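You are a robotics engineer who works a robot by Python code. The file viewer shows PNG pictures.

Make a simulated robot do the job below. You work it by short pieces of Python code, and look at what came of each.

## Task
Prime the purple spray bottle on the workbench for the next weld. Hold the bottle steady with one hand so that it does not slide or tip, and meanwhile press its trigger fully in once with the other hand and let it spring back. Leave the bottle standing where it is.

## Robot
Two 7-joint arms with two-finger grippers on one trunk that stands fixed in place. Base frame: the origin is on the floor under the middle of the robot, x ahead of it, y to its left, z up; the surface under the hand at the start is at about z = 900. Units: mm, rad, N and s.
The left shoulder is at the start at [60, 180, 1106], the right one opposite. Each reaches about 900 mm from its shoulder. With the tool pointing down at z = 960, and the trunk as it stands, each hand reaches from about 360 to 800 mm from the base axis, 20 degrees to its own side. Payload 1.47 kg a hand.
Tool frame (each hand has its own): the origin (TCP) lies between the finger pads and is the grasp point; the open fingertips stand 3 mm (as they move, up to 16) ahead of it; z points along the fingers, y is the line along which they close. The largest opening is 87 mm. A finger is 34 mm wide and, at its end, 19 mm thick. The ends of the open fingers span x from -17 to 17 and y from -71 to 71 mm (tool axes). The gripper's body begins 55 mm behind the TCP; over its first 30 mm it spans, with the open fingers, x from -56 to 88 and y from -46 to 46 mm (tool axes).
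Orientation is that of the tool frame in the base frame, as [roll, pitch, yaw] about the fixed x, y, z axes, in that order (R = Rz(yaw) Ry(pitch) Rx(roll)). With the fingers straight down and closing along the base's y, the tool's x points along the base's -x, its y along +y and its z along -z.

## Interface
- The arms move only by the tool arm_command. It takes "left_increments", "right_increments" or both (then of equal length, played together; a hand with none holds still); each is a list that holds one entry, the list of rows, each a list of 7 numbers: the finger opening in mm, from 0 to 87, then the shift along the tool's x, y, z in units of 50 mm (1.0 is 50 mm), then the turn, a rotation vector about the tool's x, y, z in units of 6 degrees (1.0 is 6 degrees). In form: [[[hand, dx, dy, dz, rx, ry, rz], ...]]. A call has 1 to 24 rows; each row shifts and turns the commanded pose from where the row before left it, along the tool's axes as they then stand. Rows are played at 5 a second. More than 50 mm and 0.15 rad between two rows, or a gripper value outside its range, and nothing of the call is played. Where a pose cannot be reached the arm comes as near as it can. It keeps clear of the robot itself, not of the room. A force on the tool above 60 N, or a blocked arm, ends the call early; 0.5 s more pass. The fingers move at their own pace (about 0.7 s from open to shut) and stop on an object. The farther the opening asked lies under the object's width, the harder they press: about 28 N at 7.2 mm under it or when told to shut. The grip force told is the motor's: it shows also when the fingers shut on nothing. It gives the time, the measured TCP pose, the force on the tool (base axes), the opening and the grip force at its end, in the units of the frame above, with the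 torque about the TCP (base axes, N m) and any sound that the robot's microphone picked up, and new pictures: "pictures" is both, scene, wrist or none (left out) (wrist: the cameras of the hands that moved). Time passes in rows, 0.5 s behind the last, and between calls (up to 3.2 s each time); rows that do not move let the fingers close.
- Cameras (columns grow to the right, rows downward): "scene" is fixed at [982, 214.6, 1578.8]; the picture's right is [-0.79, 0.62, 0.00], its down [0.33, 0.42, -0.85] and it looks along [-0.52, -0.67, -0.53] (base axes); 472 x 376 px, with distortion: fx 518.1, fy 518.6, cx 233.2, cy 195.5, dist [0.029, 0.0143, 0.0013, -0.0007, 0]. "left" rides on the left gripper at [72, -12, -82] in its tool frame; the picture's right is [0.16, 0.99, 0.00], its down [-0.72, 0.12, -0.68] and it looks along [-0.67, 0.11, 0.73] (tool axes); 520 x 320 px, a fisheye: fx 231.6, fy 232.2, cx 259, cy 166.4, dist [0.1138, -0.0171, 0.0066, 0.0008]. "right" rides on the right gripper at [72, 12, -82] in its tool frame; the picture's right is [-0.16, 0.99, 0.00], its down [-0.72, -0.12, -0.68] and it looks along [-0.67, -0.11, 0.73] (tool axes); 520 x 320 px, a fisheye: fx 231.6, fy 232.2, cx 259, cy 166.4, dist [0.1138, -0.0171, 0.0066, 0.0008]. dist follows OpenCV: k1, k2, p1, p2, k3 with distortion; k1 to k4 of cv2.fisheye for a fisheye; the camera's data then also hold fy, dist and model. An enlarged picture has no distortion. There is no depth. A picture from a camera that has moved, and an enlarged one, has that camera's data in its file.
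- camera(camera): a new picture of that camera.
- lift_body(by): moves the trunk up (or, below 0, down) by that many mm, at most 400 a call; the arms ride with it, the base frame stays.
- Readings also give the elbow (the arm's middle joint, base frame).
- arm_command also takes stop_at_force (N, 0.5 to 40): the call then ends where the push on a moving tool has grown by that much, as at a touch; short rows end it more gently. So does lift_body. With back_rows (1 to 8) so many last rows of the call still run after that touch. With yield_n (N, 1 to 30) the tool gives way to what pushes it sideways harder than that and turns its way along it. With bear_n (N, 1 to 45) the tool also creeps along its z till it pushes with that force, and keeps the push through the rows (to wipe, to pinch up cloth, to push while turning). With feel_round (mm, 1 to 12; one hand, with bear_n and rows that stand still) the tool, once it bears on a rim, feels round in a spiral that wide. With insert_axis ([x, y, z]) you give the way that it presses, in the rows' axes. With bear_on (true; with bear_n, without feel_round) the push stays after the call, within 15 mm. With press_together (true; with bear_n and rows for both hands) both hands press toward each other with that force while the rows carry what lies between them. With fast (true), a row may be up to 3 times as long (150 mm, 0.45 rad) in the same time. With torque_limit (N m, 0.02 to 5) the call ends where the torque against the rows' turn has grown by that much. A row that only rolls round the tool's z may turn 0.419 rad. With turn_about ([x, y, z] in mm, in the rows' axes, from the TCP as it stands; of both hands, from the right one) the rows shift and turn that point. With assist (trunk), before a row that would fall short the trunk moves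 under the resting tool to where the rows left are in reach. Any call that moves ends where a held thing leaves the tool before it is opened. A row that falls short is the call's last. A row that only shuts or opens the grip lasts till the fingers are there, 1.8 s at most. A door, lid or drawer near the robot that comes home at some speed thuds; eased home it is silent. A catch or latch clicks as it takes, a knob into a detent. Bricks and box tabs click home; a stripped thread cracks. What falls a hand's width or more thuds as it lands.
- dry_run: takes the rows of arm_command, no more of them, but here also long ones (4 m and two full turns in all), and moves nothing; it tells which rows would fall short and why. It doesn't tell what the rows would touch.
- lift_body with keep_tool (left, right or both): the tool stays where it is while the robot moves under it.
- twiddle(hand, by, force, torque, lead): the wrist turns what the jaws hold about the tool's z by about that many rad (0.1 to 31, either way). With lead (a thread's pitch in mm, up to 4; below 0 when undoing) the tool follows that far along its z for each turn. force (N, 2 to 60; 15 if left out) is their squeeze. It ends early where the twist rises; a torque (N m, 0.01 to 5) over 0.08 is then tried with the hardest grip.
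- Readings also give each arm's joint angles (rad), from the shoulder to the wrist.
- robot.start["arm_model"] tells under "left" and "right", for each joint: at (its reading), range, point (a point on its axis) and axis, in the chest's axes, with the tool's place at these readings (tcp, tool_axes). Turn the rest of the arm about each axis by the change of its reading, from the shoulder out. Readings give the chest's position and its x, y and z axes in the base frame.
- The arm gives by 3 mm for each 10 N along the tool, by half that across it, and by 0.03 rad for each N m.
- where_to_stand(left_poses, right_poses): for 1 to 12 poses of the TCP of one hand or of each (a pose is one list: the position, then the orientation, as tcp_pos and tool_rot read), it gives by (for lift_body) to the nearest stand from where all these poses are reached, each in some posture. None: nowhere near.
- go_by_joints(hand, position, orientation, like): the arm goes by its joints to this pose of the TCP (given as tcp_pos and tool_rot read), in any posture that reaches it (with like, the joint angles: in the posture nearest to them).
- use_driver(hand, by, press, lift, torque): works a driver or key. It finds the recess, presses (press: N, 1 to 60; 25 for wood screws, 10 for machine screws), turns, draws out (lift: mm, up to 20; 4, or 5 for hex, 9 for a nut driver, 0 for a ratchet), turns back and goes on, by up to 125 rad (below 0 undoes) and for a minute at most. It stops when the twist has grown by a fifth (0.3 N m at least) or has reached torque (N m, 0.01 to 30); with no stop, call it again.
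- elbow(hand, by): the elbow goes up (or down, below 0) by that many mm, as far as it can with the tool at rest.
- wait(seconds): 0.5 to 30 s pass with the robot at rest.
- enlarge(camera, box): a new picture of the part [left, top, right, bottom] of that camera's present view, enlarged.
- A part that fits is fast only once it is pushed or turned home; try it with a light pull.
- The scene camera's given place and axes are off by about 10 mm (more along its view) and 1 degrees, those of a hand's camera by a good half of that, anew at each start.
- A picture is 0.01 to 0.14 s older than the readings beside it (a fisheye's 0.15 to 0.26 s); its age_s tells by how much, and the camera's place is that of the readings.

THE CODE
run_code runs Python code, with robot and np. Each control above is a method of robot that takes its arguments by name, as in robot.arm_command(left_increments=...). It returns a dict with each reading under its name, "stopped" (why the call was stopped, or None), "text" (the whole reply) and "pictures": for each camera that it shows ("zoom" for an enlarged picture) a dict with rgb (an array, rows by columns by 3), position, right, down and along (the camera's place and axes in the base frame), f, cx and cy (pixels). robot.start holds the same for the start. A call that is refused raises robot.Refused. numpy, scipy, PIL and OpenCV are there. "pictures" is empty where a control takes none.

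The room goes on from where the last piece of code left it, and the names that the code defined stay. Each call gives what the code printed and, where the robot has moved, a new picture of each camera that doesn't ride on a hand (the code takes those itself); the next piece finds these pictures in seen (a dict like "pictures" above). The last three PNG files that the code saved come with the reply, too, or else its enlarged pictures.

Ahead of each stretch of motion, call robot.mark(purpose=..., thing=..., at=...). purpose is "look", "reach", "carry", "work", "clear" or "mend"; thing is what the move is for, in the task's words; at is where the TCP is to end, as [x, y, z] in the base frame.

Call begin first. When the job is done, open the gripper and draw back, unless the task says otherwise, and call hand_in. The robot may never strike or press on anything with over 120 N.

Request:
begin()

```text
The code runs in /workdir/runs/start0.
t: 0.0
left_tcp_pos: [541.1, -16.6, 1177.7]
left_tool_rot: [3.141, -0.001, -3.141]
left_wrist_force: [0.1, 0.1, -0.5]
left_ft_torque: [-0.02, 0.02, 0.0]
left_opening: 86.6
left_grasp_force: 0.1
left_joint angles: [-0.559, 0.583, -0.061, 1.405, -0.279, 1.337, 0.595]
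left_elbow: [256.4, 162.1, 1412.7]
right_tcp_pos: [340.4, -502.2, 1198.0]
right_tool_rot: [3.14, -0.002, -3.14]
right_wrist_force: [-0.6, 0.2, 0.4]
right_ft_torque: [-0.05, 0.01, 0.01]
right_opening: 86.9
right_grasp_force: 0.0
right_joint angles: [0.546, -0.075, -0.08, 1.721, -0.298, 1.299, -0.574]
right_elbow: [67.2, -309.9, 1447.2]
trunk travel left (down, up): [-105.0, 125.0]
chest position: [29.9, 0.5, 1105.5]
chest axes: [[1.0, -0.0002, 0.0], [0.0002, 1.0, 0.0], [0.0, 0.0, 1.0]]
at 0 s; pictures: scene
```

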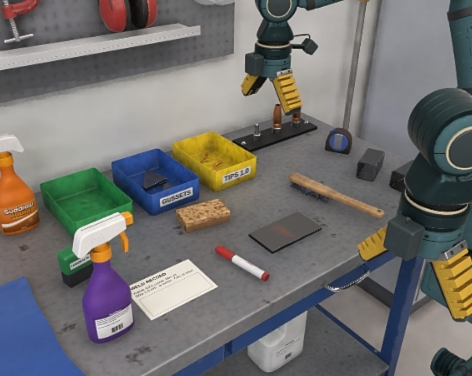

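```python
import json
from PIL import Image
print({k:v for k,v in robot.start.items() if k not in('pictures','text')})
for k,v in robot.start['pictures'].items(): print(k,{a:b for a,b in v.items() if a!='rgb'})
z=robot.enlarge(camera='scene',box=[40,195,190,355]); Z0=z['pictures']['zoom']; print({a:b for a,b in Z0.items() if a!='rgb'},Z0['rgb'].shape)
Image.fromarray(Z0['rgb']).save('z.png')
L0=robot.camera(camera='left')['pictures']['left']; R0=robot.camera(camera='right')['pictures']['right']
print({a:b for a,b in L0.items() if a!='rgb'})
Image.fromarray(L0['rgb']).resize((1040,640),Image.LANCZOS).save('l.png');Image.fromarray(R0['rgb']).resize((1040,640),Image.LANCZOS).save('r.png')
```

```text
{'stopped': None, 't': 0.0, 'left_tcp_pos': [541.1, -16.6, 1177.7], 'left_tool_rot': [3.141, -0.001, -3.141], 'left_wrist_force': [0.1, 0.1, -0.5], 'left_ft_torque': [-0.02, 0.02, 0.0], 'left_opening': 86.6, 'left_grasp_force': 0.1, 'left_joint angles': [-0.559, 0.583, -0.061, 1.405, -0.279, 1.337, 0.595], 'left_elbow': [256.4, 162.1, 1412.7], 'right_tcp_pos': [340.4, -502.2, 1198.0], 'right_tool_rot': [3.14, -0.002, -3.14], 'right_wrist_force': [-0.6, 0.2, 0.4], 'right_ft_torque': [-0.05, 0.01, 0.01], 'right_opening': 86.9, 'right_grasp_force': 0.0, 'right_joint angles': [0.546, -0.075, -0.08, 1.721, -0.298, 1.299, -0.574], 'right_elbow': [67.2, -309.9, 1447.2], 'trunk travel left (down, up)': [-105.0, 125.0], 'chest position': [29.9, 0.5, 1105.5], 'chest axes': [[1.0, -0.0002, 0.0], [0.0002, 1.0, 0.0], [0.0, 0.0, 1.0]], 'arm_model': {'left': {'at': [-0.55868, 0.58364, -0.06074, 1.40499, -0.27925, 1.33675, 0.59516], 'range': [[-2.25147, 2.25147], [-1.46608, 2.05949], [-2.56563, 2.56563], [0.03491, 2.56563], [-2.86234, 2.86234], [-2.00713, 2.00713], [-3.00197, 3.00197]], 'point':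 [[30.0, 122.9, -155.6], [30.0, 179.7, 0.0], [81.0, 181.0, 96.6], [227.8, 163.1, 307.4], [327.1, 108.4, 317.6], [511.1, -16.3, 264.7], [511.2, -16.3, 194.7]], 'axis': [[0.0, 0.3429, 0.9394], [0.5301, 0.7965, -0.2908], [-0.4673, -0.0118, -0.8841], [0.4862, 0.8317, -0.268], [-0.8055, 0.5455, 0.2317], [0.5608, 0.828, 0.0001], [-0.0003, 0.0, 1.0]], 'slides': [False, False, False, False, False, False, False], 'tcp': [511.2, -16.3, 72.3], 'tool_axes': [[-1.0, 0.0002, -0.0003], [0.0002, 1.0, 0.0], [0.0003, 0.0, -1.0]]}, 'right': {'at': [0.54681, -0.07575, -0.07994, 1.72002, -0.29863, 1.29783, -0.57474], 'range': [[-2.25147, 2.25147], [-1.46608, 2.05949], [-2.56563, 2.56563], [0.03491, 2.56563], [-2.86234, 2.86234], [-2.00713, 2.00713], [-3.00197, 3.00197]], 'point': [[30.0, -122.9, -155.6], [30.0, -179.7, 0.0], [22.9, -213.0, 103.8], [36.8, -312.3, 341.0], [125.8, -383.1, 346.5], [310.4, -502.8, 284.9], [310.4, -502.8, 214.9]], 'axis': [[0.0, 0.3429, -0.9394], [0.52, 0.8024, 0.2929], [-0.0646, -0.305, 0.9502], [0.5863, 0.7589, 0.2835], [0.8082, -0.5236, -0.2696], [0.5438, 0.8392, 0.0001], [0.0001, 0.0001, -1.0]], 'slides': [False, False, False, False, False, False, False], 'tcp': [310.4, -502.7, 92.5], 'tool_axes': [[-1.0, 0.0002, -0.0001], [0.0002, 1.0, 0.0001], [0.0001, 0.0001, -1.0]]}}}
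scene {'position': array([ 982. ,  214.6, 1578.8]), 'right': array([-0.7874,  0.6164,  0.    ]), 'down': array([ 0.3268,  0.4175, -0.8479]), 'along': array([-0.5227, -0.6676, -0.5302]), 'f': 518.1, 'cx': 233.2, 'cy': 195.5, 'fy': 518.6, 'dist': array([ 0.029 ,  0.0143,  0.0013, -0.0007,  0.    ]), 'model': 'radial', 'age_s': 0.12}
right {'position': array([ 268.1, -490.7, 1280.4]), 'right': array([0.1589, 0.9873, 0.0021]), 'down': array([ 0.7244, -0.1181,  0.6791]), 'along': array([ 0.6708, -0.1064, -0.734 ]), 'f': 231.6, 'cx': 259.0, 'cy': 166.4, 'fy': 232.2, 'dist': array([ 0.1138, -0.0171,  0.0066,  0.0008]), 'model': 'fisheye', 'age_s': 0.177}
left {'position': array([ 468.7,  -27.4, 1259.3]), 'right': array([-1.574e-01,  9.875e-01, -4.000e-04]), 'down': array([0.7237, 0.1157, 0.6804]), 'along': array([ 0.6719,  0.1068, -0.7328]), 'f': 231.6, 'cx': 259.0, 'cy': 166.4, 'fy': 232.2, 'dist': array([ 0.1138, -0.0171,  0.0066,  0.0008]), 'model': 'fisheye', 'age_s': 0.165}
{'position': array([ 982. ,  214.6, 1578.8]), 'right': array([-0.7874,  0.6164,  0.    ]), 'down': array([ 0.3268,  0.4175, -0.8479]), 'along': array([-0.5227, -0.6676, -0.5302]), 'f': 1224.6, 'cx': 513.8, 'cy': 1.3, 'age_s': 0.12} (376, 472, 3)
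{'position': array([ 468.7,  -27.4, 1259.3]), 'right': array([-1.574e-01,  9.875e-01, -4.000e-04]), 'down': array([0.7237, 0.1157, 0.6804]), 'along': array([ 0.6719,  0.1068, -0.7328]), 'f': 231.6, 'cx': 259.0, 'cy': 166.4, 'fy': 232.2, 'dist': array([ 0.1138, -0.0171,  0.0066,  0.0008]), 'model': 'fisheye', 'age_s': 0.165}
at 0 s; pictures: z.png, l.png, r.png
```

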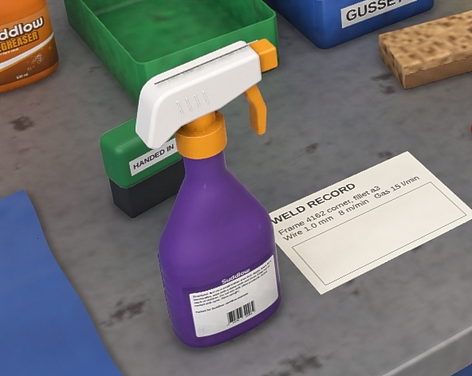

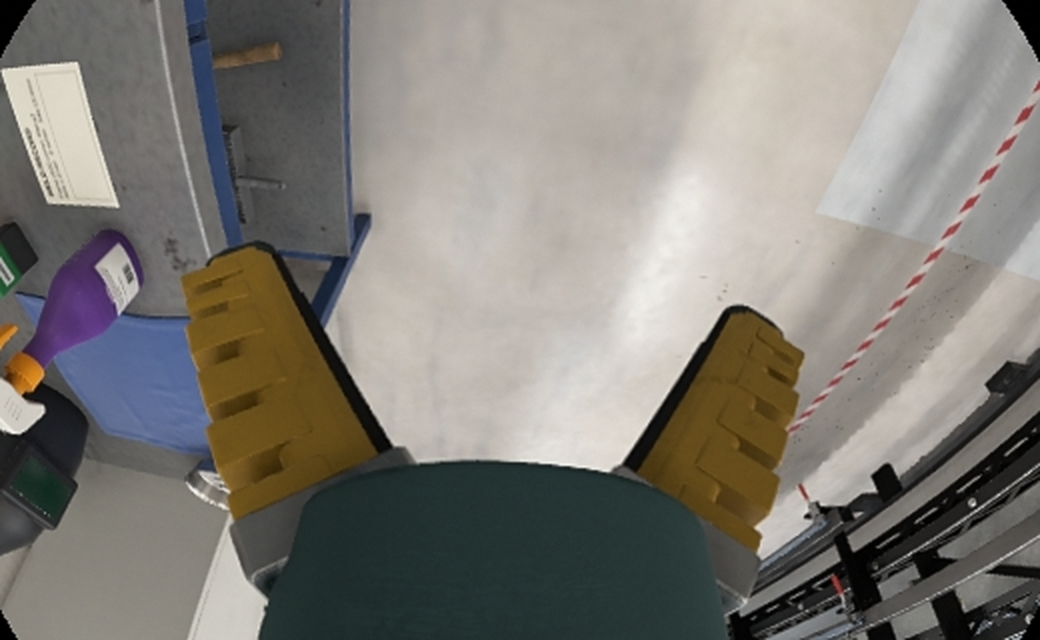

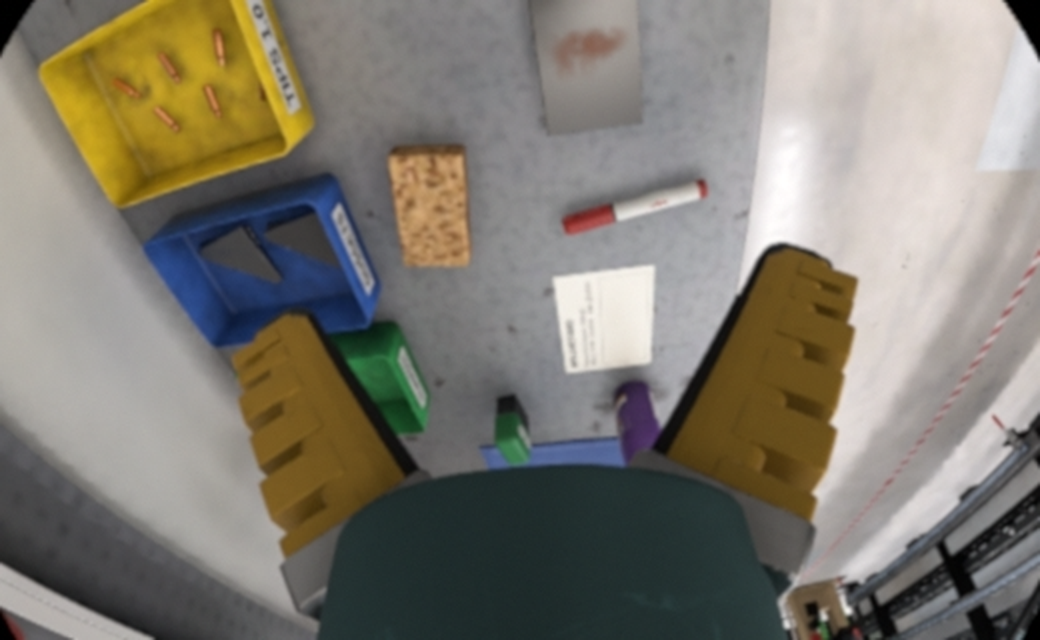

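```python
import cv2
from scipy.spatial.transform import Rotation as Rot
def ray(c,u,v):
    f=c['f'];fy=c.get('fy',f)
    K=np.array([[f,0,c['cx']],[0,fy,c['cy']],[0,0,1.]])
    p=np.array([[[u,v]]],float)
    m=c.get('model')
    if m=='fisheye': x,y=cv2.fisheye.undistortPoints(p,K,np.array(c['dist'],float).reshape(4,1))[0,0]
    elif m=='radial': x,y=cv2.undistortPoints(p,K,np.array(c['dist'],float))[0,0]
    else: x,y=(u-c['cx'])/f,(v-c['cy'])/fy
    d=x*np.array(c['right'])+y*np.array(c['down'])+np.array(c['along'])
    return np.array(c['position'],float),d/np.linalg.norm(d)
def proj(c,P):
    P=np.atleast_2d(np.array(P,float))-c['position']
    Q=np.stack([P@c['right'],P@c['down'],P@c['along']],1)
    f=c['f'];fy=c.get('fy',f)
    K=np.array([[f,0,c['cx']],[0,fy,c['cy']],[0,0,1.]])
    m=c.get('model')
    if m=='fisheye':
        r=np.hypot(Q[:,0],Q[:,1]);th=np.arctan2(r,Q[:,2]);k=c['dist']
        td=th*(1+k[0]*th**2+k[1]*th**4+k[2]*th**6+k[3]*th**8)
        return np.stack([c['cx']+f*td*Q[:,0]/np.maximum(r,1e-9),c['cy']+fy*td*Q[:,1]/np.maximum(r,1e-9)],1)
    d=np.array(c['dist'],float) if m=='radial' else np.zeros(5)
    return cv2.projectPoints(Q,np.zeros(3),np.zeros(3),K,d)[0][:,0]
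def onz(c,u,v,z):
    o,d=ray(c,u,v);return o+d*(z-o[2])/d[2]
def tri(*obs):
    A=np.zeros((3,3));b=np.zeros(3);rs=[]
    for c,u,v in obs:
        o,d=ray(c,u,v);M=np.eye(3)-np.outer(d,d);A+=M;b+=M@o;rs.append((o,M))
    P=np.linalg.solve(A,b);return P.round(1),[round(float(np.linalg.norm(M@(P-o))),1) for o,M in rs]
def save(c,name,s=2):
    im=Image.fromarray(c['rgb']);im.resize((im.width*s,im.height*s),Image.LANCZOS).save(name)
def info(c): print({a:b for a,b in c.items() if a!='rgb'},c['rgb'].shape)
ZS=robot.enlarge(camera='scene',box=[60,205,150,277])['pictures']['zoom'];info(ZS);save(ZS,'a.png')
ZL=robot.enlarge(camera='left',box=[0,100,110,230])['pictures']['zoom'];info(ZL);save(ZL,'b.png')
ZR=robot.enlarge(camera='right',box=[230,120,370,240])['pictures']['zoom'];info(ZR);save(ZR,'c.png')
```

```text
{'position': array([ 982. ,  214.6, 1578.8]), 'right': array([-0.7874,  0.6164,  0.    ]), 'down': array([ 0.3268,  0.4175, -0.8479]), 'along': array([-0.5227, -0.6676, -0.5302]), 'f': 2715.6, 'cx': 905.5, 'cy': -49.3, 'age_s': 0.12} (376, 472, 3)
{'position': array([ 468.7,  -27.4, 1259.3]), 'right': array([-1.574e-01,  9.875e-01, -4.000e-04]), 'down': array([0.7237, 0.1157, 0.6804]), 'along': array([ 0.6719,  0.1068, -0.7328]), 'f': 557.8, 'cx': 916.2, 'cy': 264.9, 'age_s': 0.165} (520, 520, 3)
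{'position': array([ 268.1, -490.7, 1280.4]), 'right': array([0.1589, 0.9873, 0.0021]), 'down': array([ 0.7244, -0.1181,  0.6791]), 'along': array([ 0.6708, -0.1064, -0.734 ]), 'f': 804.5, 'cx': 103.1, 'cy': 207.7, 'age_s': 0.177} (520, 520, 3)
at 0 s; pictures: a.png, b.png, c.png
```

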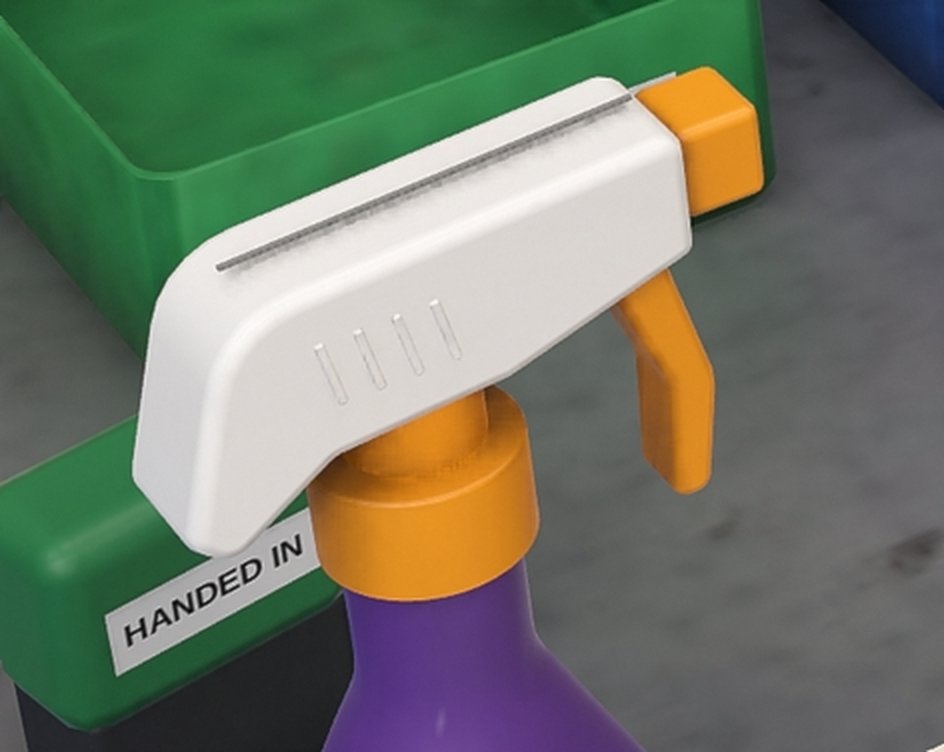

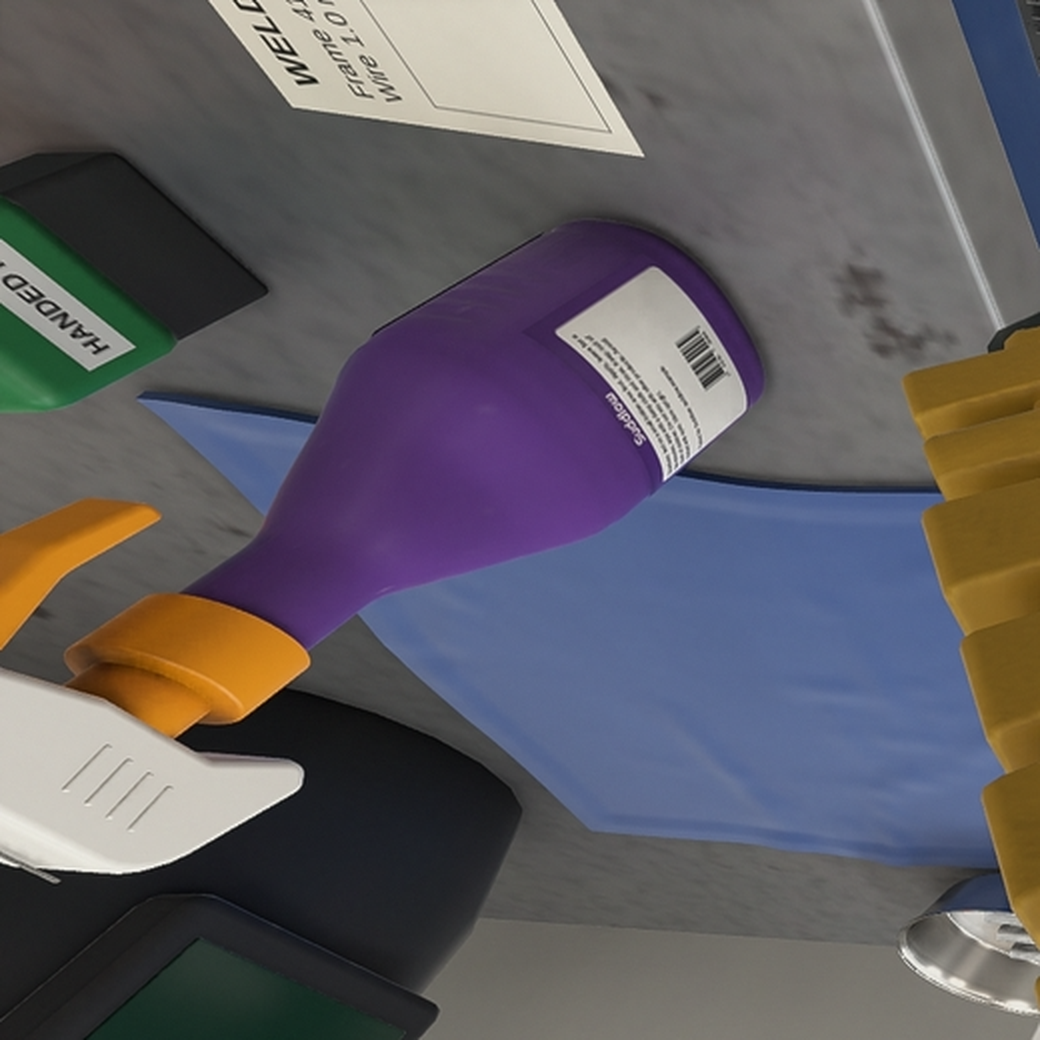

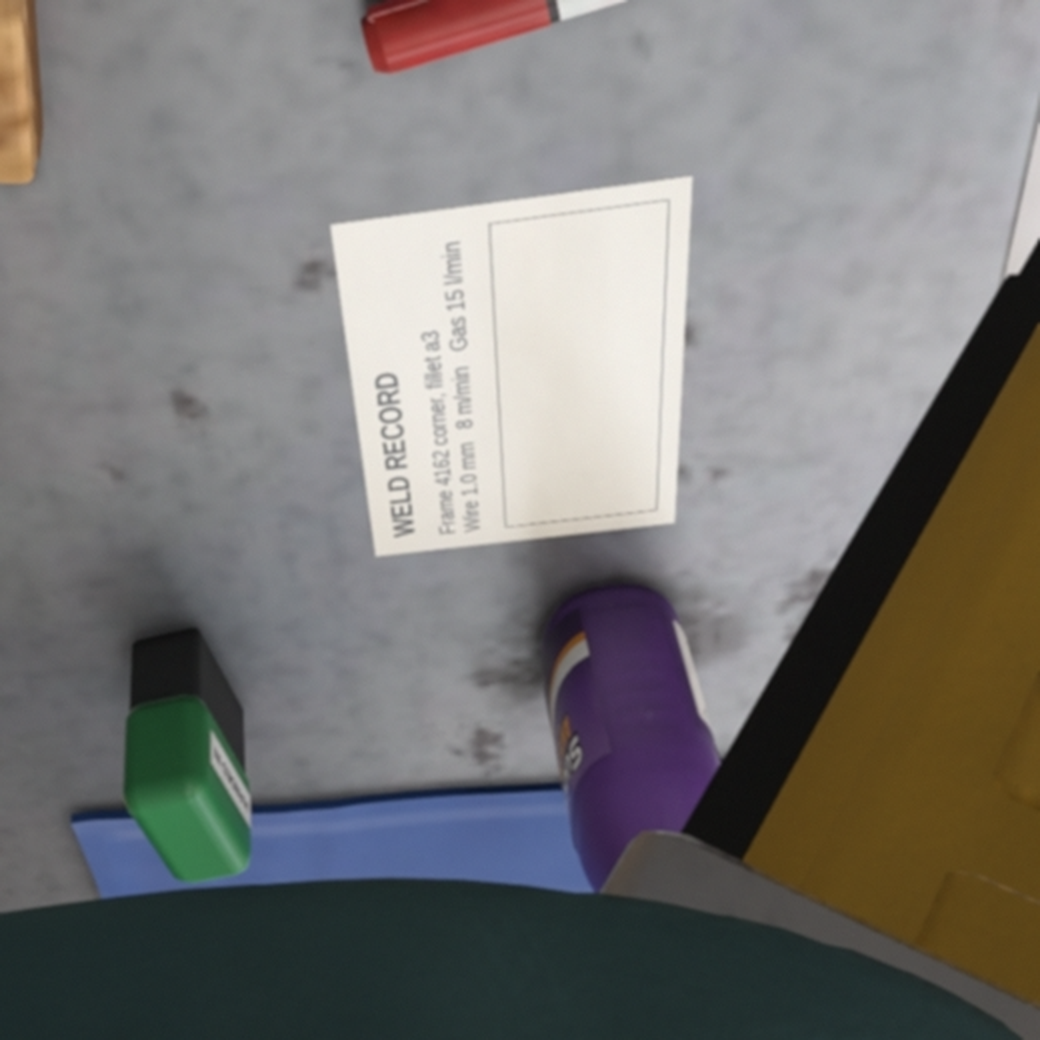

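```python
def h(c,u,v,s=2): return (c,(u+.5)/s-.5,(v+.5)/s-.5)
print('rib rear top',tri(h(ZS,320,346),h(ZL,132,831)))
print('rib rear bot',tri(h(ZS,343,403),h(ZL,171,787)))
print('rib front top',tri(h(ZS,435,301),h(ZL,66,788)))
print('rib front bot',tri(h(ZS,459,358),h(ZL,106,746)))
print('trig tip',tri(h(ZS,692,490),h(ZL,158,517)))
print('tail',tri(h(ZS,225,555),h(ZL,302,775)))
print('paper',tri(h(Z0,321,294,1),h(ZL,643,156),h(ZR,675,522)))
print('paper',tri(h(ZL,295,107),h(ZR,376,556)))
ZS2=robot.enlarge(camera='scene',box=[110,230,280,350])['pictures']['zoom'];save(ZS2,'a.png')
ZL2=robot.enlarge(camera='left',box=[0,20,90,120])['pictures']['zoom'];save(ZL2,'b.png')
ZS3=robot.enlarge(camera='scene',box=[50,250,170,350])['pictures']['zoom'];save(ZS3,'c.png')
```

```text
rib rear top (array([ 767.9, -400.6, 1114. ]), [4.4, 4.4])
rib rear bot (array([ 765.8, -401.3, 1102.8]), [4.2, 4.2])
rib front top (array([ 750.1, -400.9, 1113.7]), [4.4, 4.4])
rib front bot (array([ 747.9, -400.9, 1103.1]), [3.9, 3.9])
trig tip (array([ 713.2, -404.9, 1060.2]), [3.5, 3.5])
tail (array([ 786.3, -401.8, 1085.1]), [4.0, 4.0])
paper (array([ 688.5, -395.1,  903.5]), [2.5, 2.8, 1.3])
paper (array([ 691.2, -497.9,  900.2]), [0.1, 0.1])
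at 0 s; pictures: a.png, b.png, c.png
```

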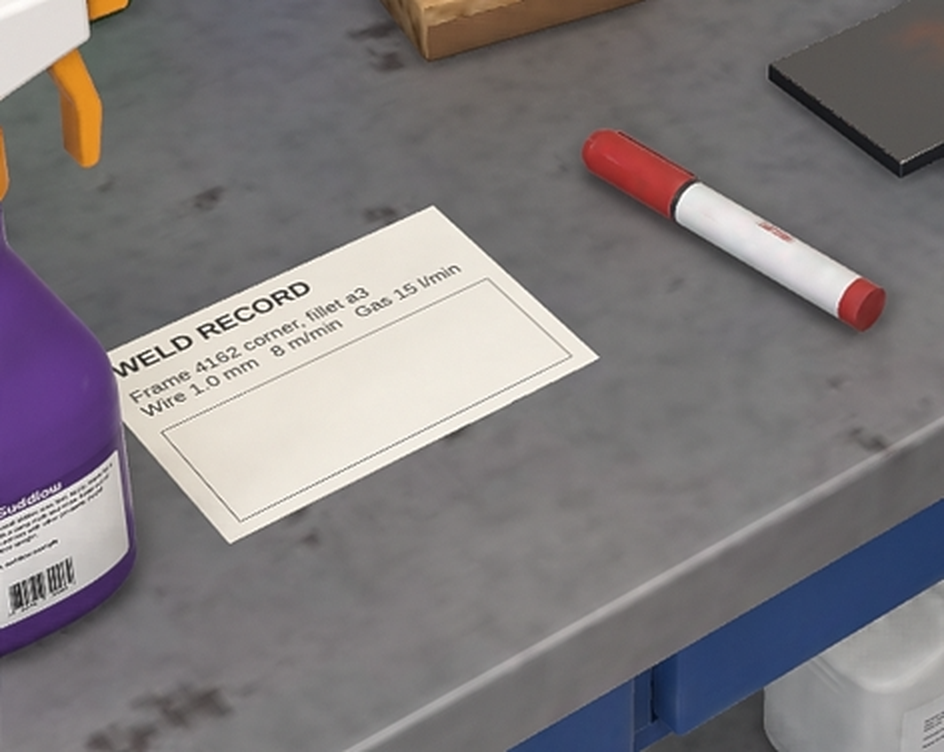

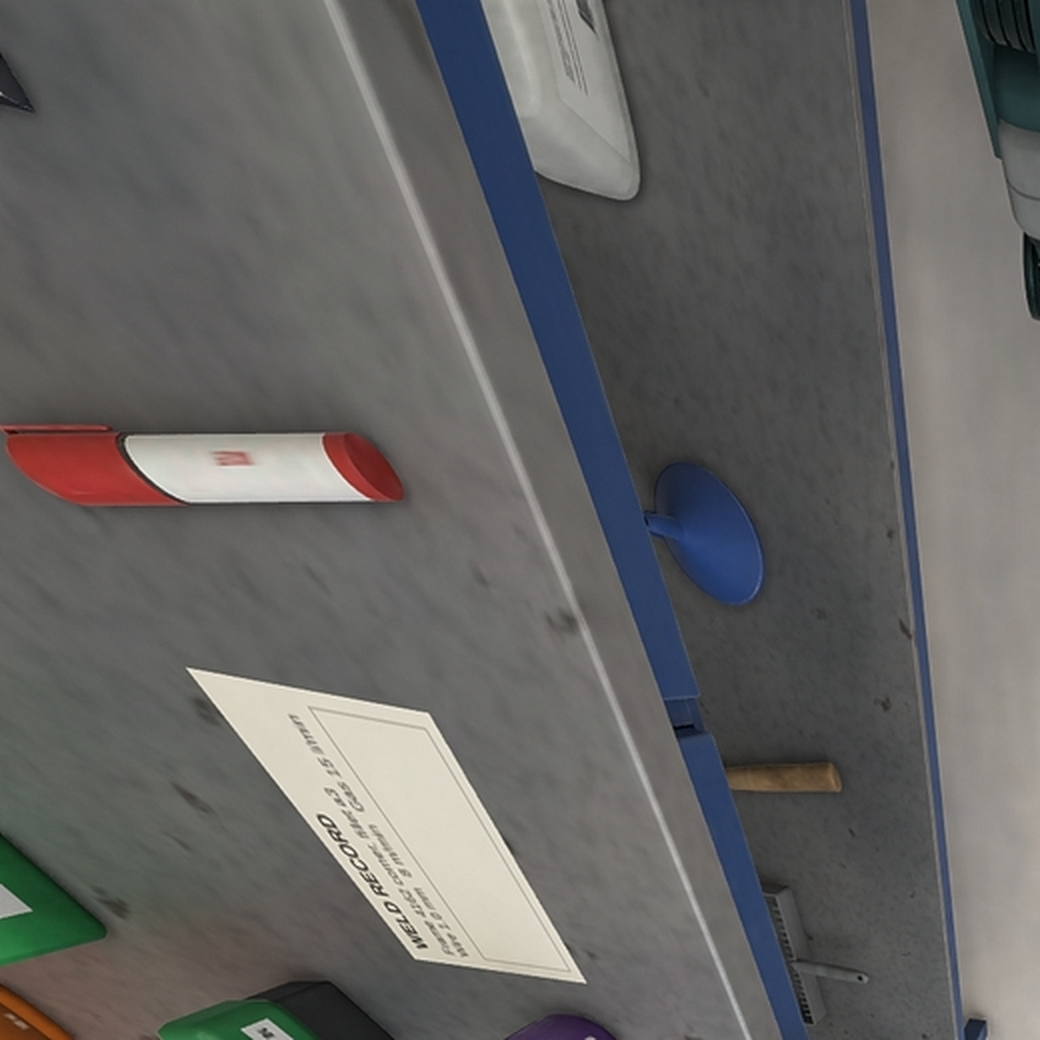

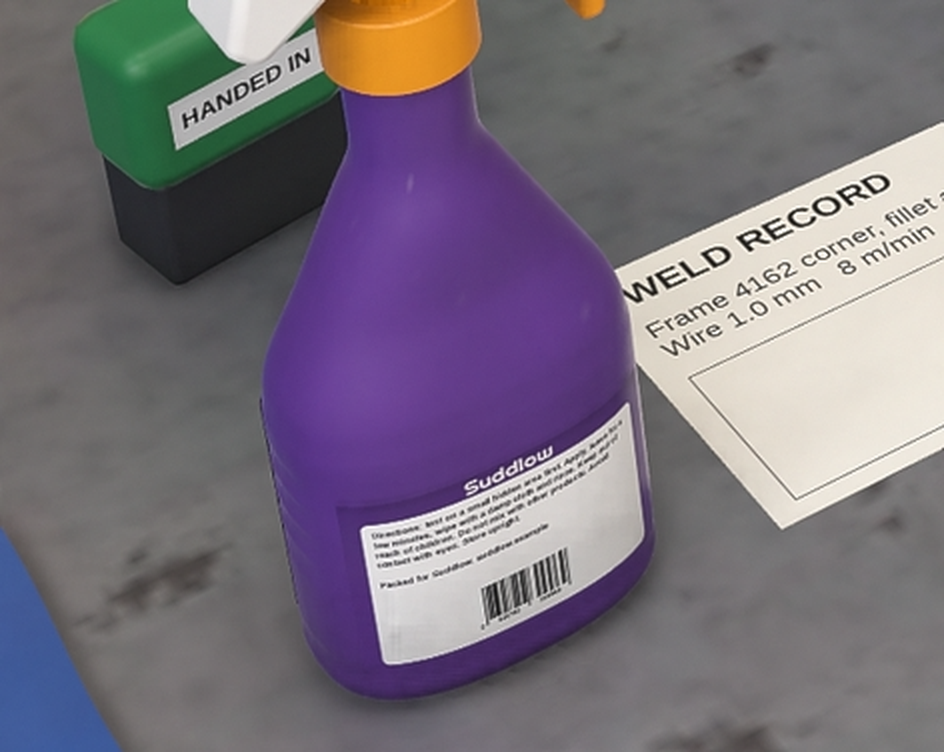

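```python
ZH1=robot.enlarge(camera='scene',box=[205,0,360,125])['pictures']['zoom'];save(ZH1,'a.png')
ZH2=robot.enlarge(camera='scene',box=[310,170,472,330])['pictures']['zoom'];save(ZH2,'b.png')
S0=robot.camera(camera='scene')['pictures']['scene'];save(S0,'c.png')
```

```text
at 0 s; pictures: a.png, b.png, c.png
```

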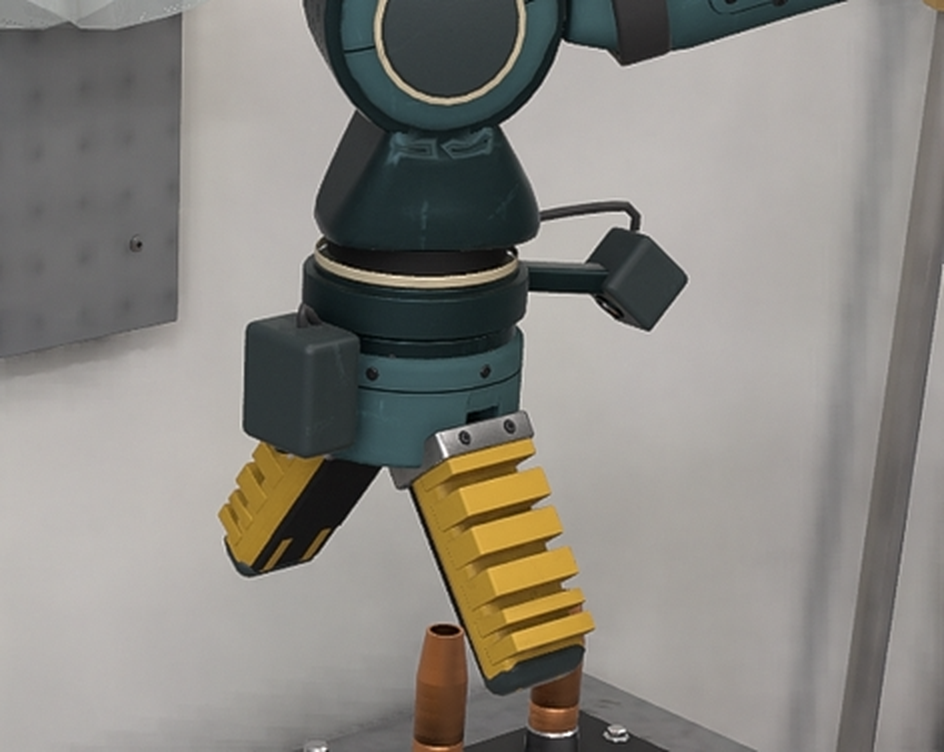

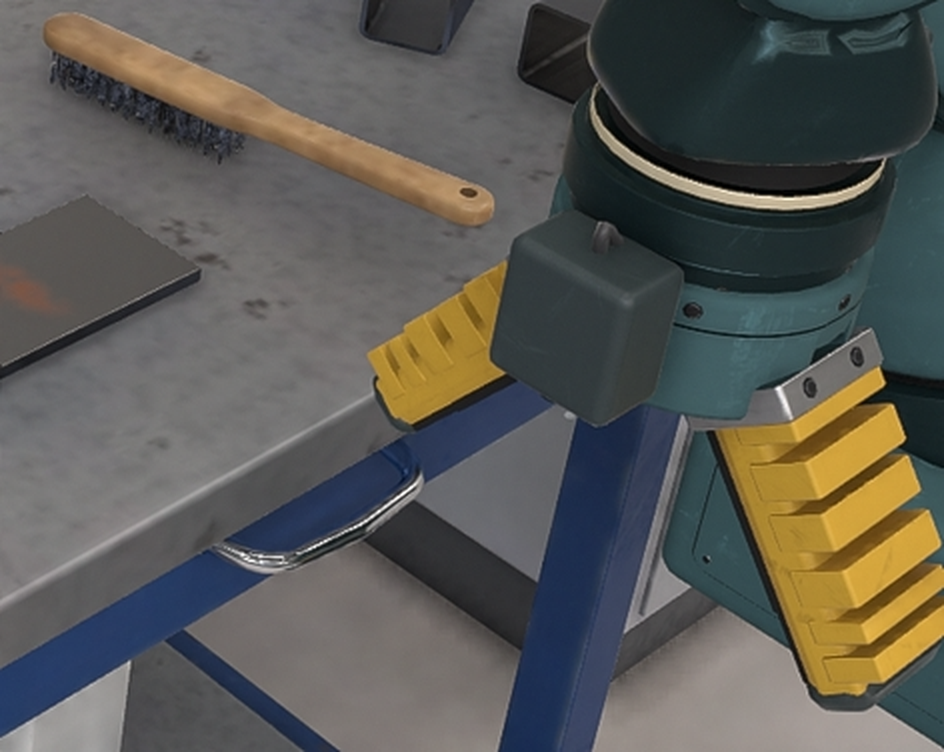

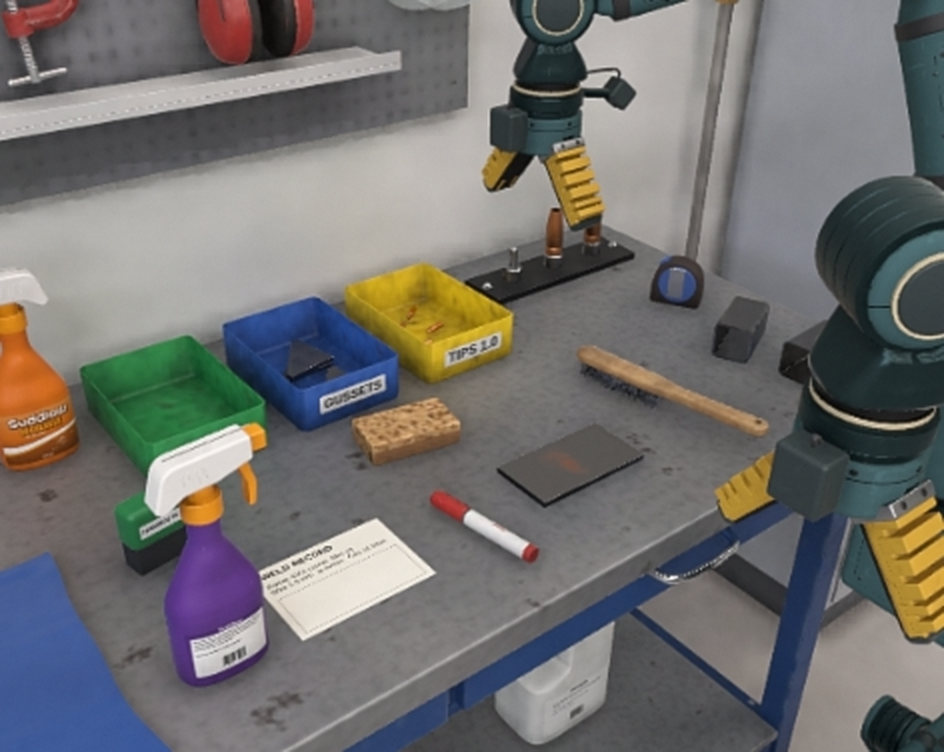

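```python
st=robot.start
def pose(r,hand): return np.array(r[hand+'_tcp_pos'],float),Rot.from_euler('xyz',r[hand+'_tool_rot']).as_matrix()
pL,RL=pose(st,'left');pR,RR=pose(st,'right')
def onplane(c,u,v,p0,n):
    o,d=ray(c,u,v);return o+d*((np.array(p0)-o)@n)/(d@n)
for nm,uv in dict(ltip=(272,248),lmid=(330,345),lbase=(392,450),rtip=(725,312),rbase=(622,468),lout=(183,275),rout=(803,352),lbo=(232,515),rbo=(762,540)).items():
    P=onplane(*h(L0,*uv),pL+RL@[17,0,0],RL[:,0]);print(nm,(RL.T@(P-pL)).round(1))
for nm,uv in dict(ltip=(310,315),lbase=(417,470),rtip=(765,250),rbase=(652,448)).items():
    P=onplane(*h(R0,*uv),pR+RR@[17,0,0],RR[:,0]);print('R',nm,(RR.T@(P-pR)).round(1))
from PIL import ImageDraw
def overlay(c,pts,name,s=2,lines=()):
    im=Image.fromarray(c['rgb']);im=im.resize((im.width*s,im.height*s),Image.LANCZOS);d=ImageDraw.Draw(im)
    if len(pts):
        for u,v in (proj(c,pts)+.5)*s-.5: d.ellipse([u-3,v-3,u+3,v+3],outline=(255,0,0))
    for l in lines:
        q=(proj(c,l)+.5)*s-.5; d.line([tuple(x) for x in q],fill=(0,255,255))
    im.save(name)
def circ(r,z): return np.array([[r*np.cos(a),r*np.sin(a),z] for a in np.linspace(0,2*np.pi,40)])
T=np.array([[0,0,0],[0,0,-55],[0,0,-122.4],[0,0,-192.4],[72,12,-82],[17,43.5,3],[-17,43.5,3],[17,-43.5,3],[-17,-43.5,3],[-56,0,-55]])
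overlay(ZH1,pR+T@RR.T,'a.png',lines=[pR+circ(35,z)@RR.T for z in(-55,-85,-115)])
overlay(ZH2,pL+T@RL.T,'b.png',lines=[pL+circ(35,z)@RL.T for z in(-55,-85,-115)])
```

```text
ltip [ 17.  -54.   -3.9]
lmid [ 17.  -33.3 -29.3]
lbase [ 17.  -19.4 -47.5]
rtip [17.  44.5 -6.3]
rbase [ 17.   13.2 -47.1]
lout [ 17.  -68.5 -15.7]
rout [ 17.   61.1 -16.4]
lbo [ 17.  -37.8 -60.1]
rbo [ 17.   33.3 -58.4]
R ltip [ 17.  -44.   -7.8]
R lbase [ 17.  -12.1 -48.1]
R rtip [17.  54.4 -5.6]
R rbase [ 17.   21.3 -48. ]
at 0 s; pictures: a.png, b.png
```

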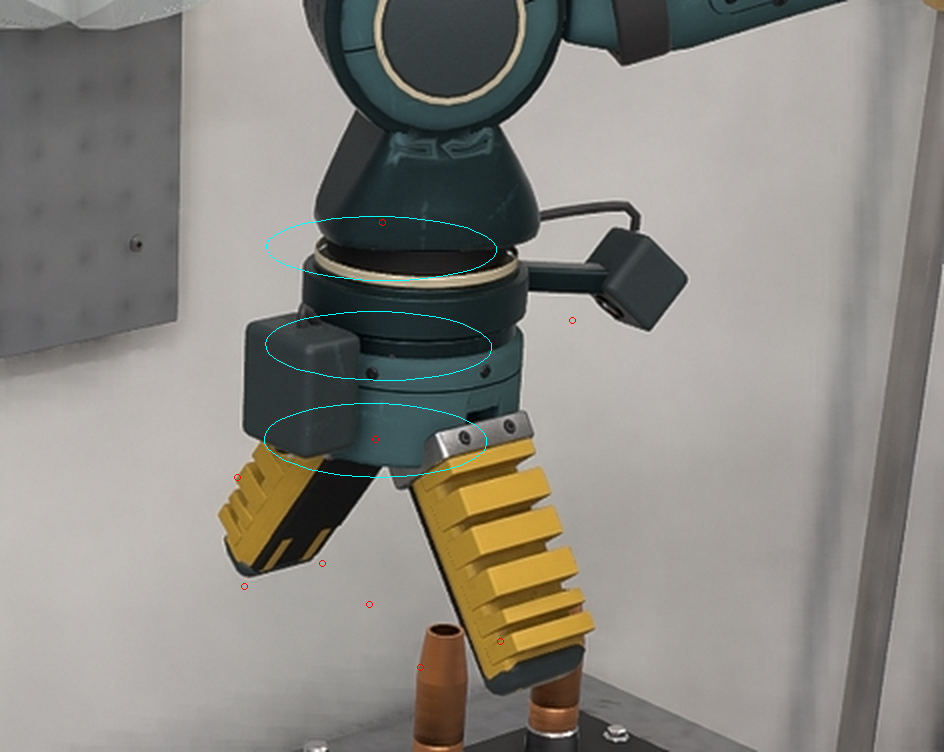

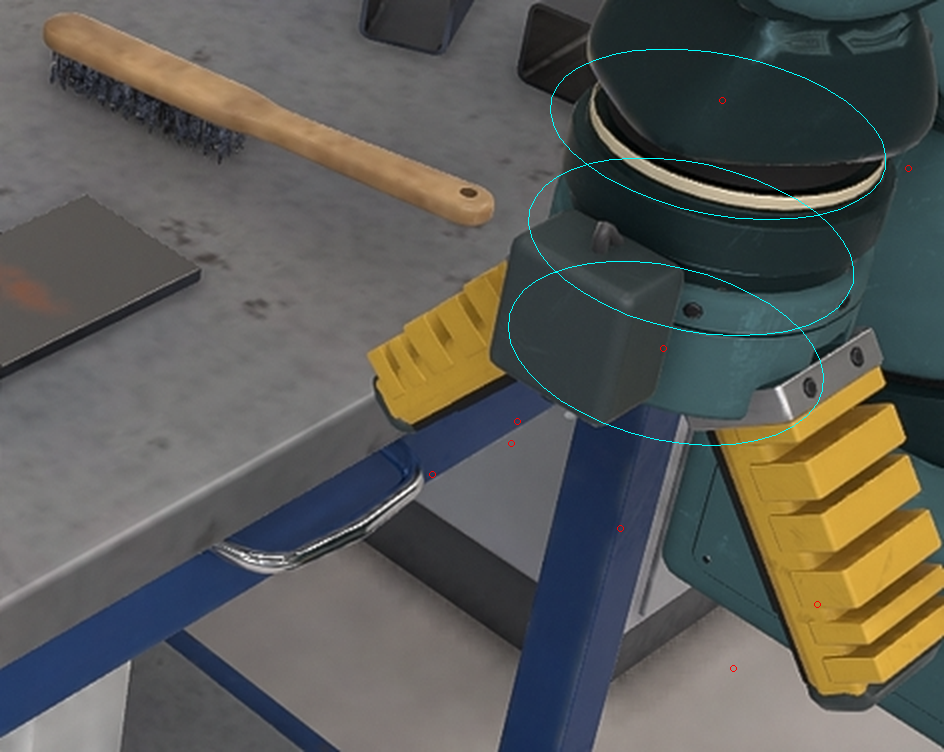

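```python
FL1=robot.enlarge(camera='left',box=[75,110,215,290])['pictures']['zoom']
FL2=robot.enlarge(camera='left',box=[290,140,420,310])['pictures']['zoom']
FR1=robot.enlarge(camera='right',box=[100,140,230,310])['pictures']['zoom']
FR2=robot.enlarge(camera='right',box=[305,110,445,290])['pictures']['zoom']
Image.fromarray(np.hstack([FL1['rgb'],FL2['rgb']])).save('a.png')
Image.fromarray(np.hstack([FR1['rgb'],FR2['rgb']])).save('b.png')
ZH3=robot.enlarge(camera='scene',box=[228,40,323,116])['pictures']['zoom'];save(ZH3,'c.png')
print(FL1['rgb'].shape,FL2['rgb'].shape)
```

```text
(520, 520, 3) (520, 520, 3)
at 0 s; pictures: a.png, b.png, c.png
```

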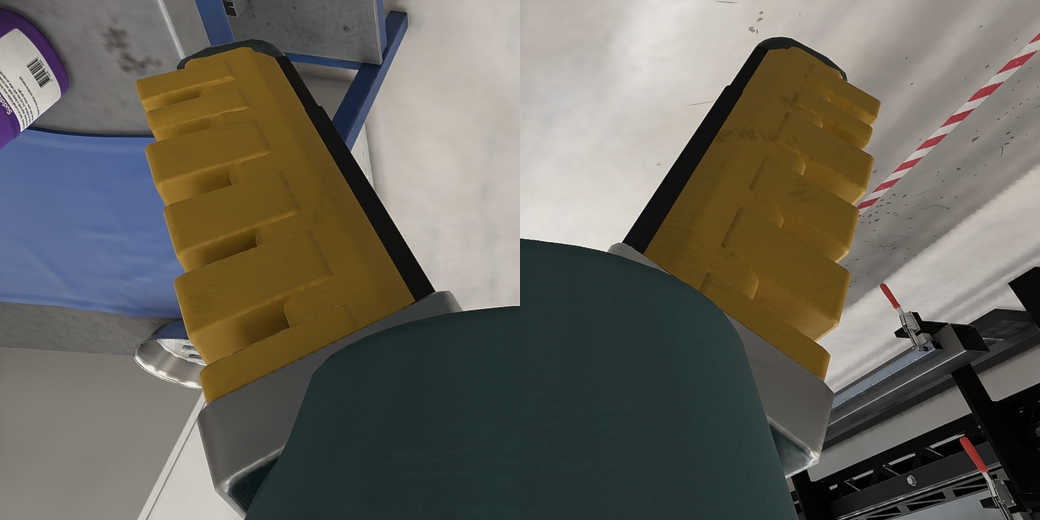

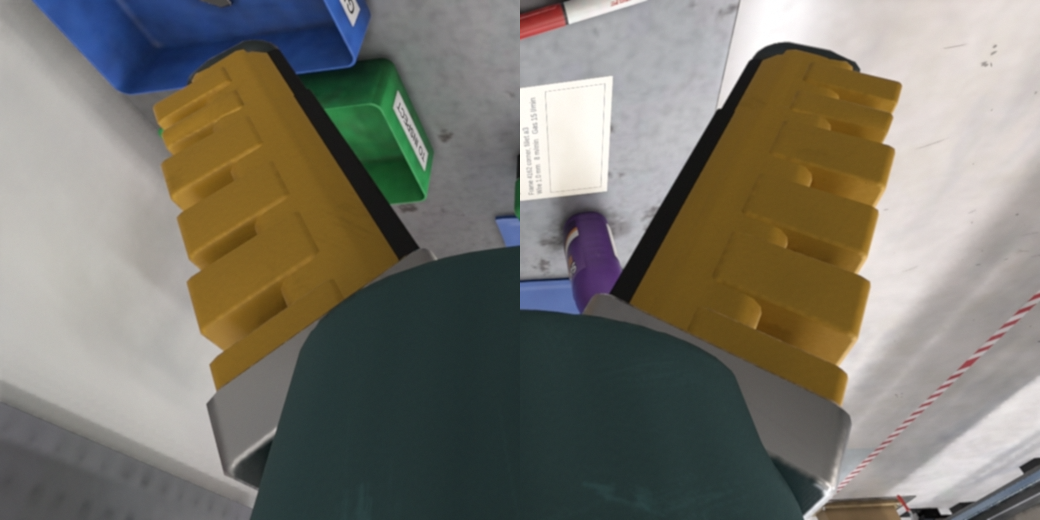

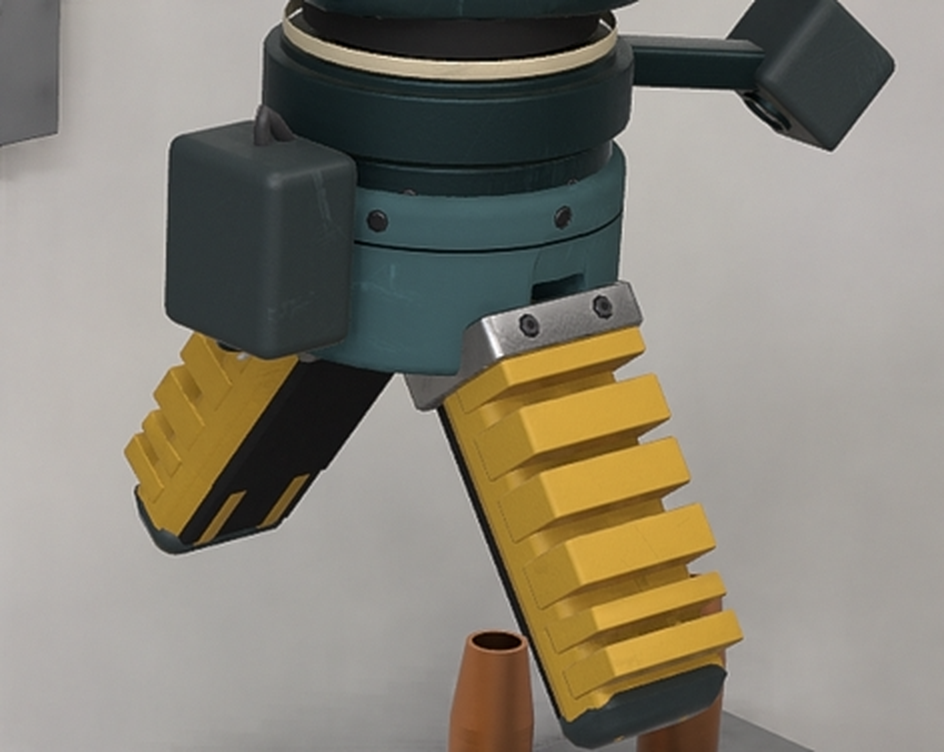

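```python
from scipy.optimize import least_squares
# tag pictures with the camera and the tool pose
def tag(c,cam,r=None):
    c['cam']=cam
    if cam!='scene': c['tool']=pose(r,cam)
    return c
for c in (Z0,ZS,ZS2,ZS3,ZH1,ZH2,ZH3,S0): tag(c,'scene')
for c in (L0,ZL,ZL2,FL1,FL2): tag(c,'left',st)
for c in (R0,ZR,FR1,FR2): tag(c,'right',st)
CAL={k:np.zeros(6) for k in('scene','left','right')}
def fix(c,cal=None):
    e=(cal or CAL)[c['cam']];B=np.eye(3) if c['cam']=='scene' else c['tool'][1]
    dR=Rot.from_rotvec(B@e[3:]).as_matrix();d=dict(c)
    d['position']=c['position']+B@e[:3]
    for k in('right','down','along'): d[k]=dR@c[k]
    return d
W={ 'pA':[h(ZS2,433,205),h(ZL2,187,668),h(ZR,331,225)],
 'pB':[h(ZS2,599,357),h(ZL2,430,713),h(ZR,692,177)],
 'pC':[h(ZS2,230,544),h(ZL2,586,983),h(ZL,643,156),h(ZR,675,522),h(ZS3,782,528)],
 'pD':[h(ZL2,415,959),h(ZL,295,107),h(ZR,376,556)],
 'lab1':[h(ZS3,629,402),h(ZL,555,330)],'lab2':[h(ZS3,361,527),h(ZL,665,481)],'lab3':[h(ZS3,385,666),h(ZL,749,406)],
 'bar1':[h(ZS3,481,586),h(ZL,708,391)],'bar2':[h(ZS3,566,547),h(ZL,676,343)],
 'st1':[h(ZS,117,676),h(ZL,135,346)],'st2':[h(ZS,107,616),h(ZL,88,371)],'st3':[h(ZS3,180,285),h(ZL,268,291)],
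 'r1t':[h(ZS,320,346),h(ZL,132,831)],'r1b':[h(ZS,343,403),h(ZL,171,787)],'r4t':[h(ZS,435,301),h(ZL,66,788)],'r4b':[h(ZS,459,358),h(ZL,106,746)]}
G=[] # (rib, sx, sy, toolpose, obs)
def addg(c,tp,sx,sy,pts,s=1,du=0):
    for k,(u,v) in pts.items(): G.append((k,sx,sy,tp,h(c,u-du,v,s)))
tl,tr=pose(st,'left'),pose(st,'right')
addg(FL1,tl,1,-1,{0:(137,81),1:(145,149),2:(163,209),3:(175,280),4:(200,371)})
addg(FL2,tl,1,1,{0:(881,102),1:(874,158),2:(860,211),3:(851,272),4:(830,353)},du=520)
addg(FR1,tr,1,-1,{0:(153,105),1:(162,163),2:(177,217),3:(187,280),4:(210,364)})
addg(FR2,tr,1,1,{0:(902,84),1:(895,149),2:(879,209),3:(870,280),4:(847,373)},du=520)
addg(ZH3,tr,1,1,{0:(743,639),1:(715,546),2:(691,481),3:(670,418),4:(645,351)},2)
addg(ZH3,tr,-1,1,{0:(613,678),1:(580,589),2:(553,519),3:(533,456),4:(508,387)},2)
addg(ZH3,tr,-1,-1,{0:(124,453),1:(153,392),2:(181,354)},2)
addg(ZH2,tl,-1,1,{0:(871,683),1:(848,608),2:(829,548),3:(815,494),4:(795,443)},2)
addg(ZH2,tl,1,1,{2:(918,489),3:(905,436),4:(885,385)},2)
addg(ZH2,tl,-1,-1,{0:(367,354),1:(403,326)},2)
def BA():
    names=list(W);cams=['scene','left','right']
    x0=np.concatenate([np.zeros(18),np.concatenate([tri(*W[n])[0] for n in names]),[17],np.array([[68,-15],[60,-27],[53,-37],[46,-47],[40,-56]]).ravel()])
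    pre=lambda ob:(ob[0],)+ray(*ob)
    Wp=[[pre(o) for o in W[n]] for n in names];Gp=[pre(g[4]) for g in G]
    def rr(x,ob,P,extra):
        c,o,d=ob;i=cams.index(c['cam']);e=x[6*i:6*i+6];B=np.eye(3) if i==0 else c['tool'][1]
        o=o+B@e[:3];d=Rot.from_rotvec(B@e[3:]).apply(d);v=P-o;n=np.linalg.norm(v)
        return np.cross(d,v)/np.hypot(extra,n*(0.0005 if i==0 else 0.002))
    def res(x):
        r=[]
        for i,s in enumerate((1,.6,.6)): r+=list(x[6*i:6*i+3]/(8*s))+list(x[6*i+3:6*i+6]/(0.014*s))
        for j,n in enumerate(names):
            P=x[18+3*j:21+3*j]
            for ob in Wp[j]: r+=list(rr(x,ob,P,0.4))
            if n[0]=='p': r.append((P[2]-900.3)/2);r.append((P[2]-x[20])/.3)
        g=x[-11:]
        for (k,sx,sy,tp,_),ob in zip(G,Gp): r+=list(rr(x,ob,tp[0]+tp[1]@[sx*g[0],sy*g[1+2*k],g[2+2*k]],0.7))
        return np.array(r)
    s=least_squares(res,x0,loss='soft_l1',x_scale='jac')
    for i,c in enumerate(cams): CAL[c]=s.x[6*i:6*i+6];print(c,CAL[c][:3].round(1),np.degrees(CAL[c][3:]).round(2))
    print('rms',np.sqrt(np.mean(res(s.x)**2)),np.abs(res(s.x)).max(),'grip',s.x[-11:].round(1))
    for n in names: print(n,*tri(*[(fix(c),u,v) for c,u,v in W[n]]))
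BA()
def T(*obs): return tri(*[(fix(c),u,v) for c,u,v in obs])
print('trig tip',T(h(ZS,692,490),h(ZL,158,517)))
print('tail',T(h(ZS,225,555),h(ZL,302,775)))
print('seam rear',T(h(ZS,218,268),h(ZL,59,880)))
```

```text
scene [15.7  3.3 -1.1] [0.37 1.08 0.38]
left [ 7.1  1.  -6.4] [-0.26 -0.06 -0.47]
right [ 7.4 -3.9 -5.1] [-0.14 -0.12 -0.03]
rms 0.3652680730806617 1.9654468454415497 grip [ 17.4  73.2 -15.   63.7 -29.8  55.6 -40.5  49.  -50.8  41.1 -61.4]
pA [ 544.4 -501.1  900.3] [0.3, 0.3, 0.0]
pB [ 544.4 -396.6  900. ] [0.4, 0.5, 0.2]
pC [ 691.6 -396.4  899.6] [0.4, 0.2, 0.4, 0.3, 0.0]
pD [ 691.9 -500.8  899.6] [0.2, 0.2, 0.0]
lab1 [ 725.2 -399.4  956.4] [0.1, 0.1]
lab2 [ 790.1 -399.1  956.4] [0.1, 0.1]
lab3 [ 789.5 -399.9  912.3] [0.5, 0.5]
bar1 [ 767.9 -392.4  930.1] [0.4, 0.4]
bar2 [ 747.  -392.8  929.7] [0.0, 0.0]
st1 [ 766.5 -558.8  943.4] [0.2, 0.2]
st2 [ 766.5 -558.1  957.8] [0.4, 0.4]
st3 [ 771.3 -560.9  900.3] [0.3, 0.3]
r1t [ 774.9 -406.3 1110.6] [0.0, 0.0]
r1b [ 772.7 -406.8 1099.1] [0.1, 0.1]
r4t [ 756.8 -407.1 1110.1] [0.1, 0.1]
r4b [ 754.4 -406.9 1099.4] [0.3, 0.3]
trig tip (array([ 718.4, -411.3, 1055.5]), [0.2, 0.2])
tail (array([ 793.4, -406.6, 1081.2]), [0.2, 0.2])
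seam rear (array([ 783.5, -418.8, 1120.5]), [0.1, 0.1])
at 0 s; pictures: none, as the robot has not moved
```

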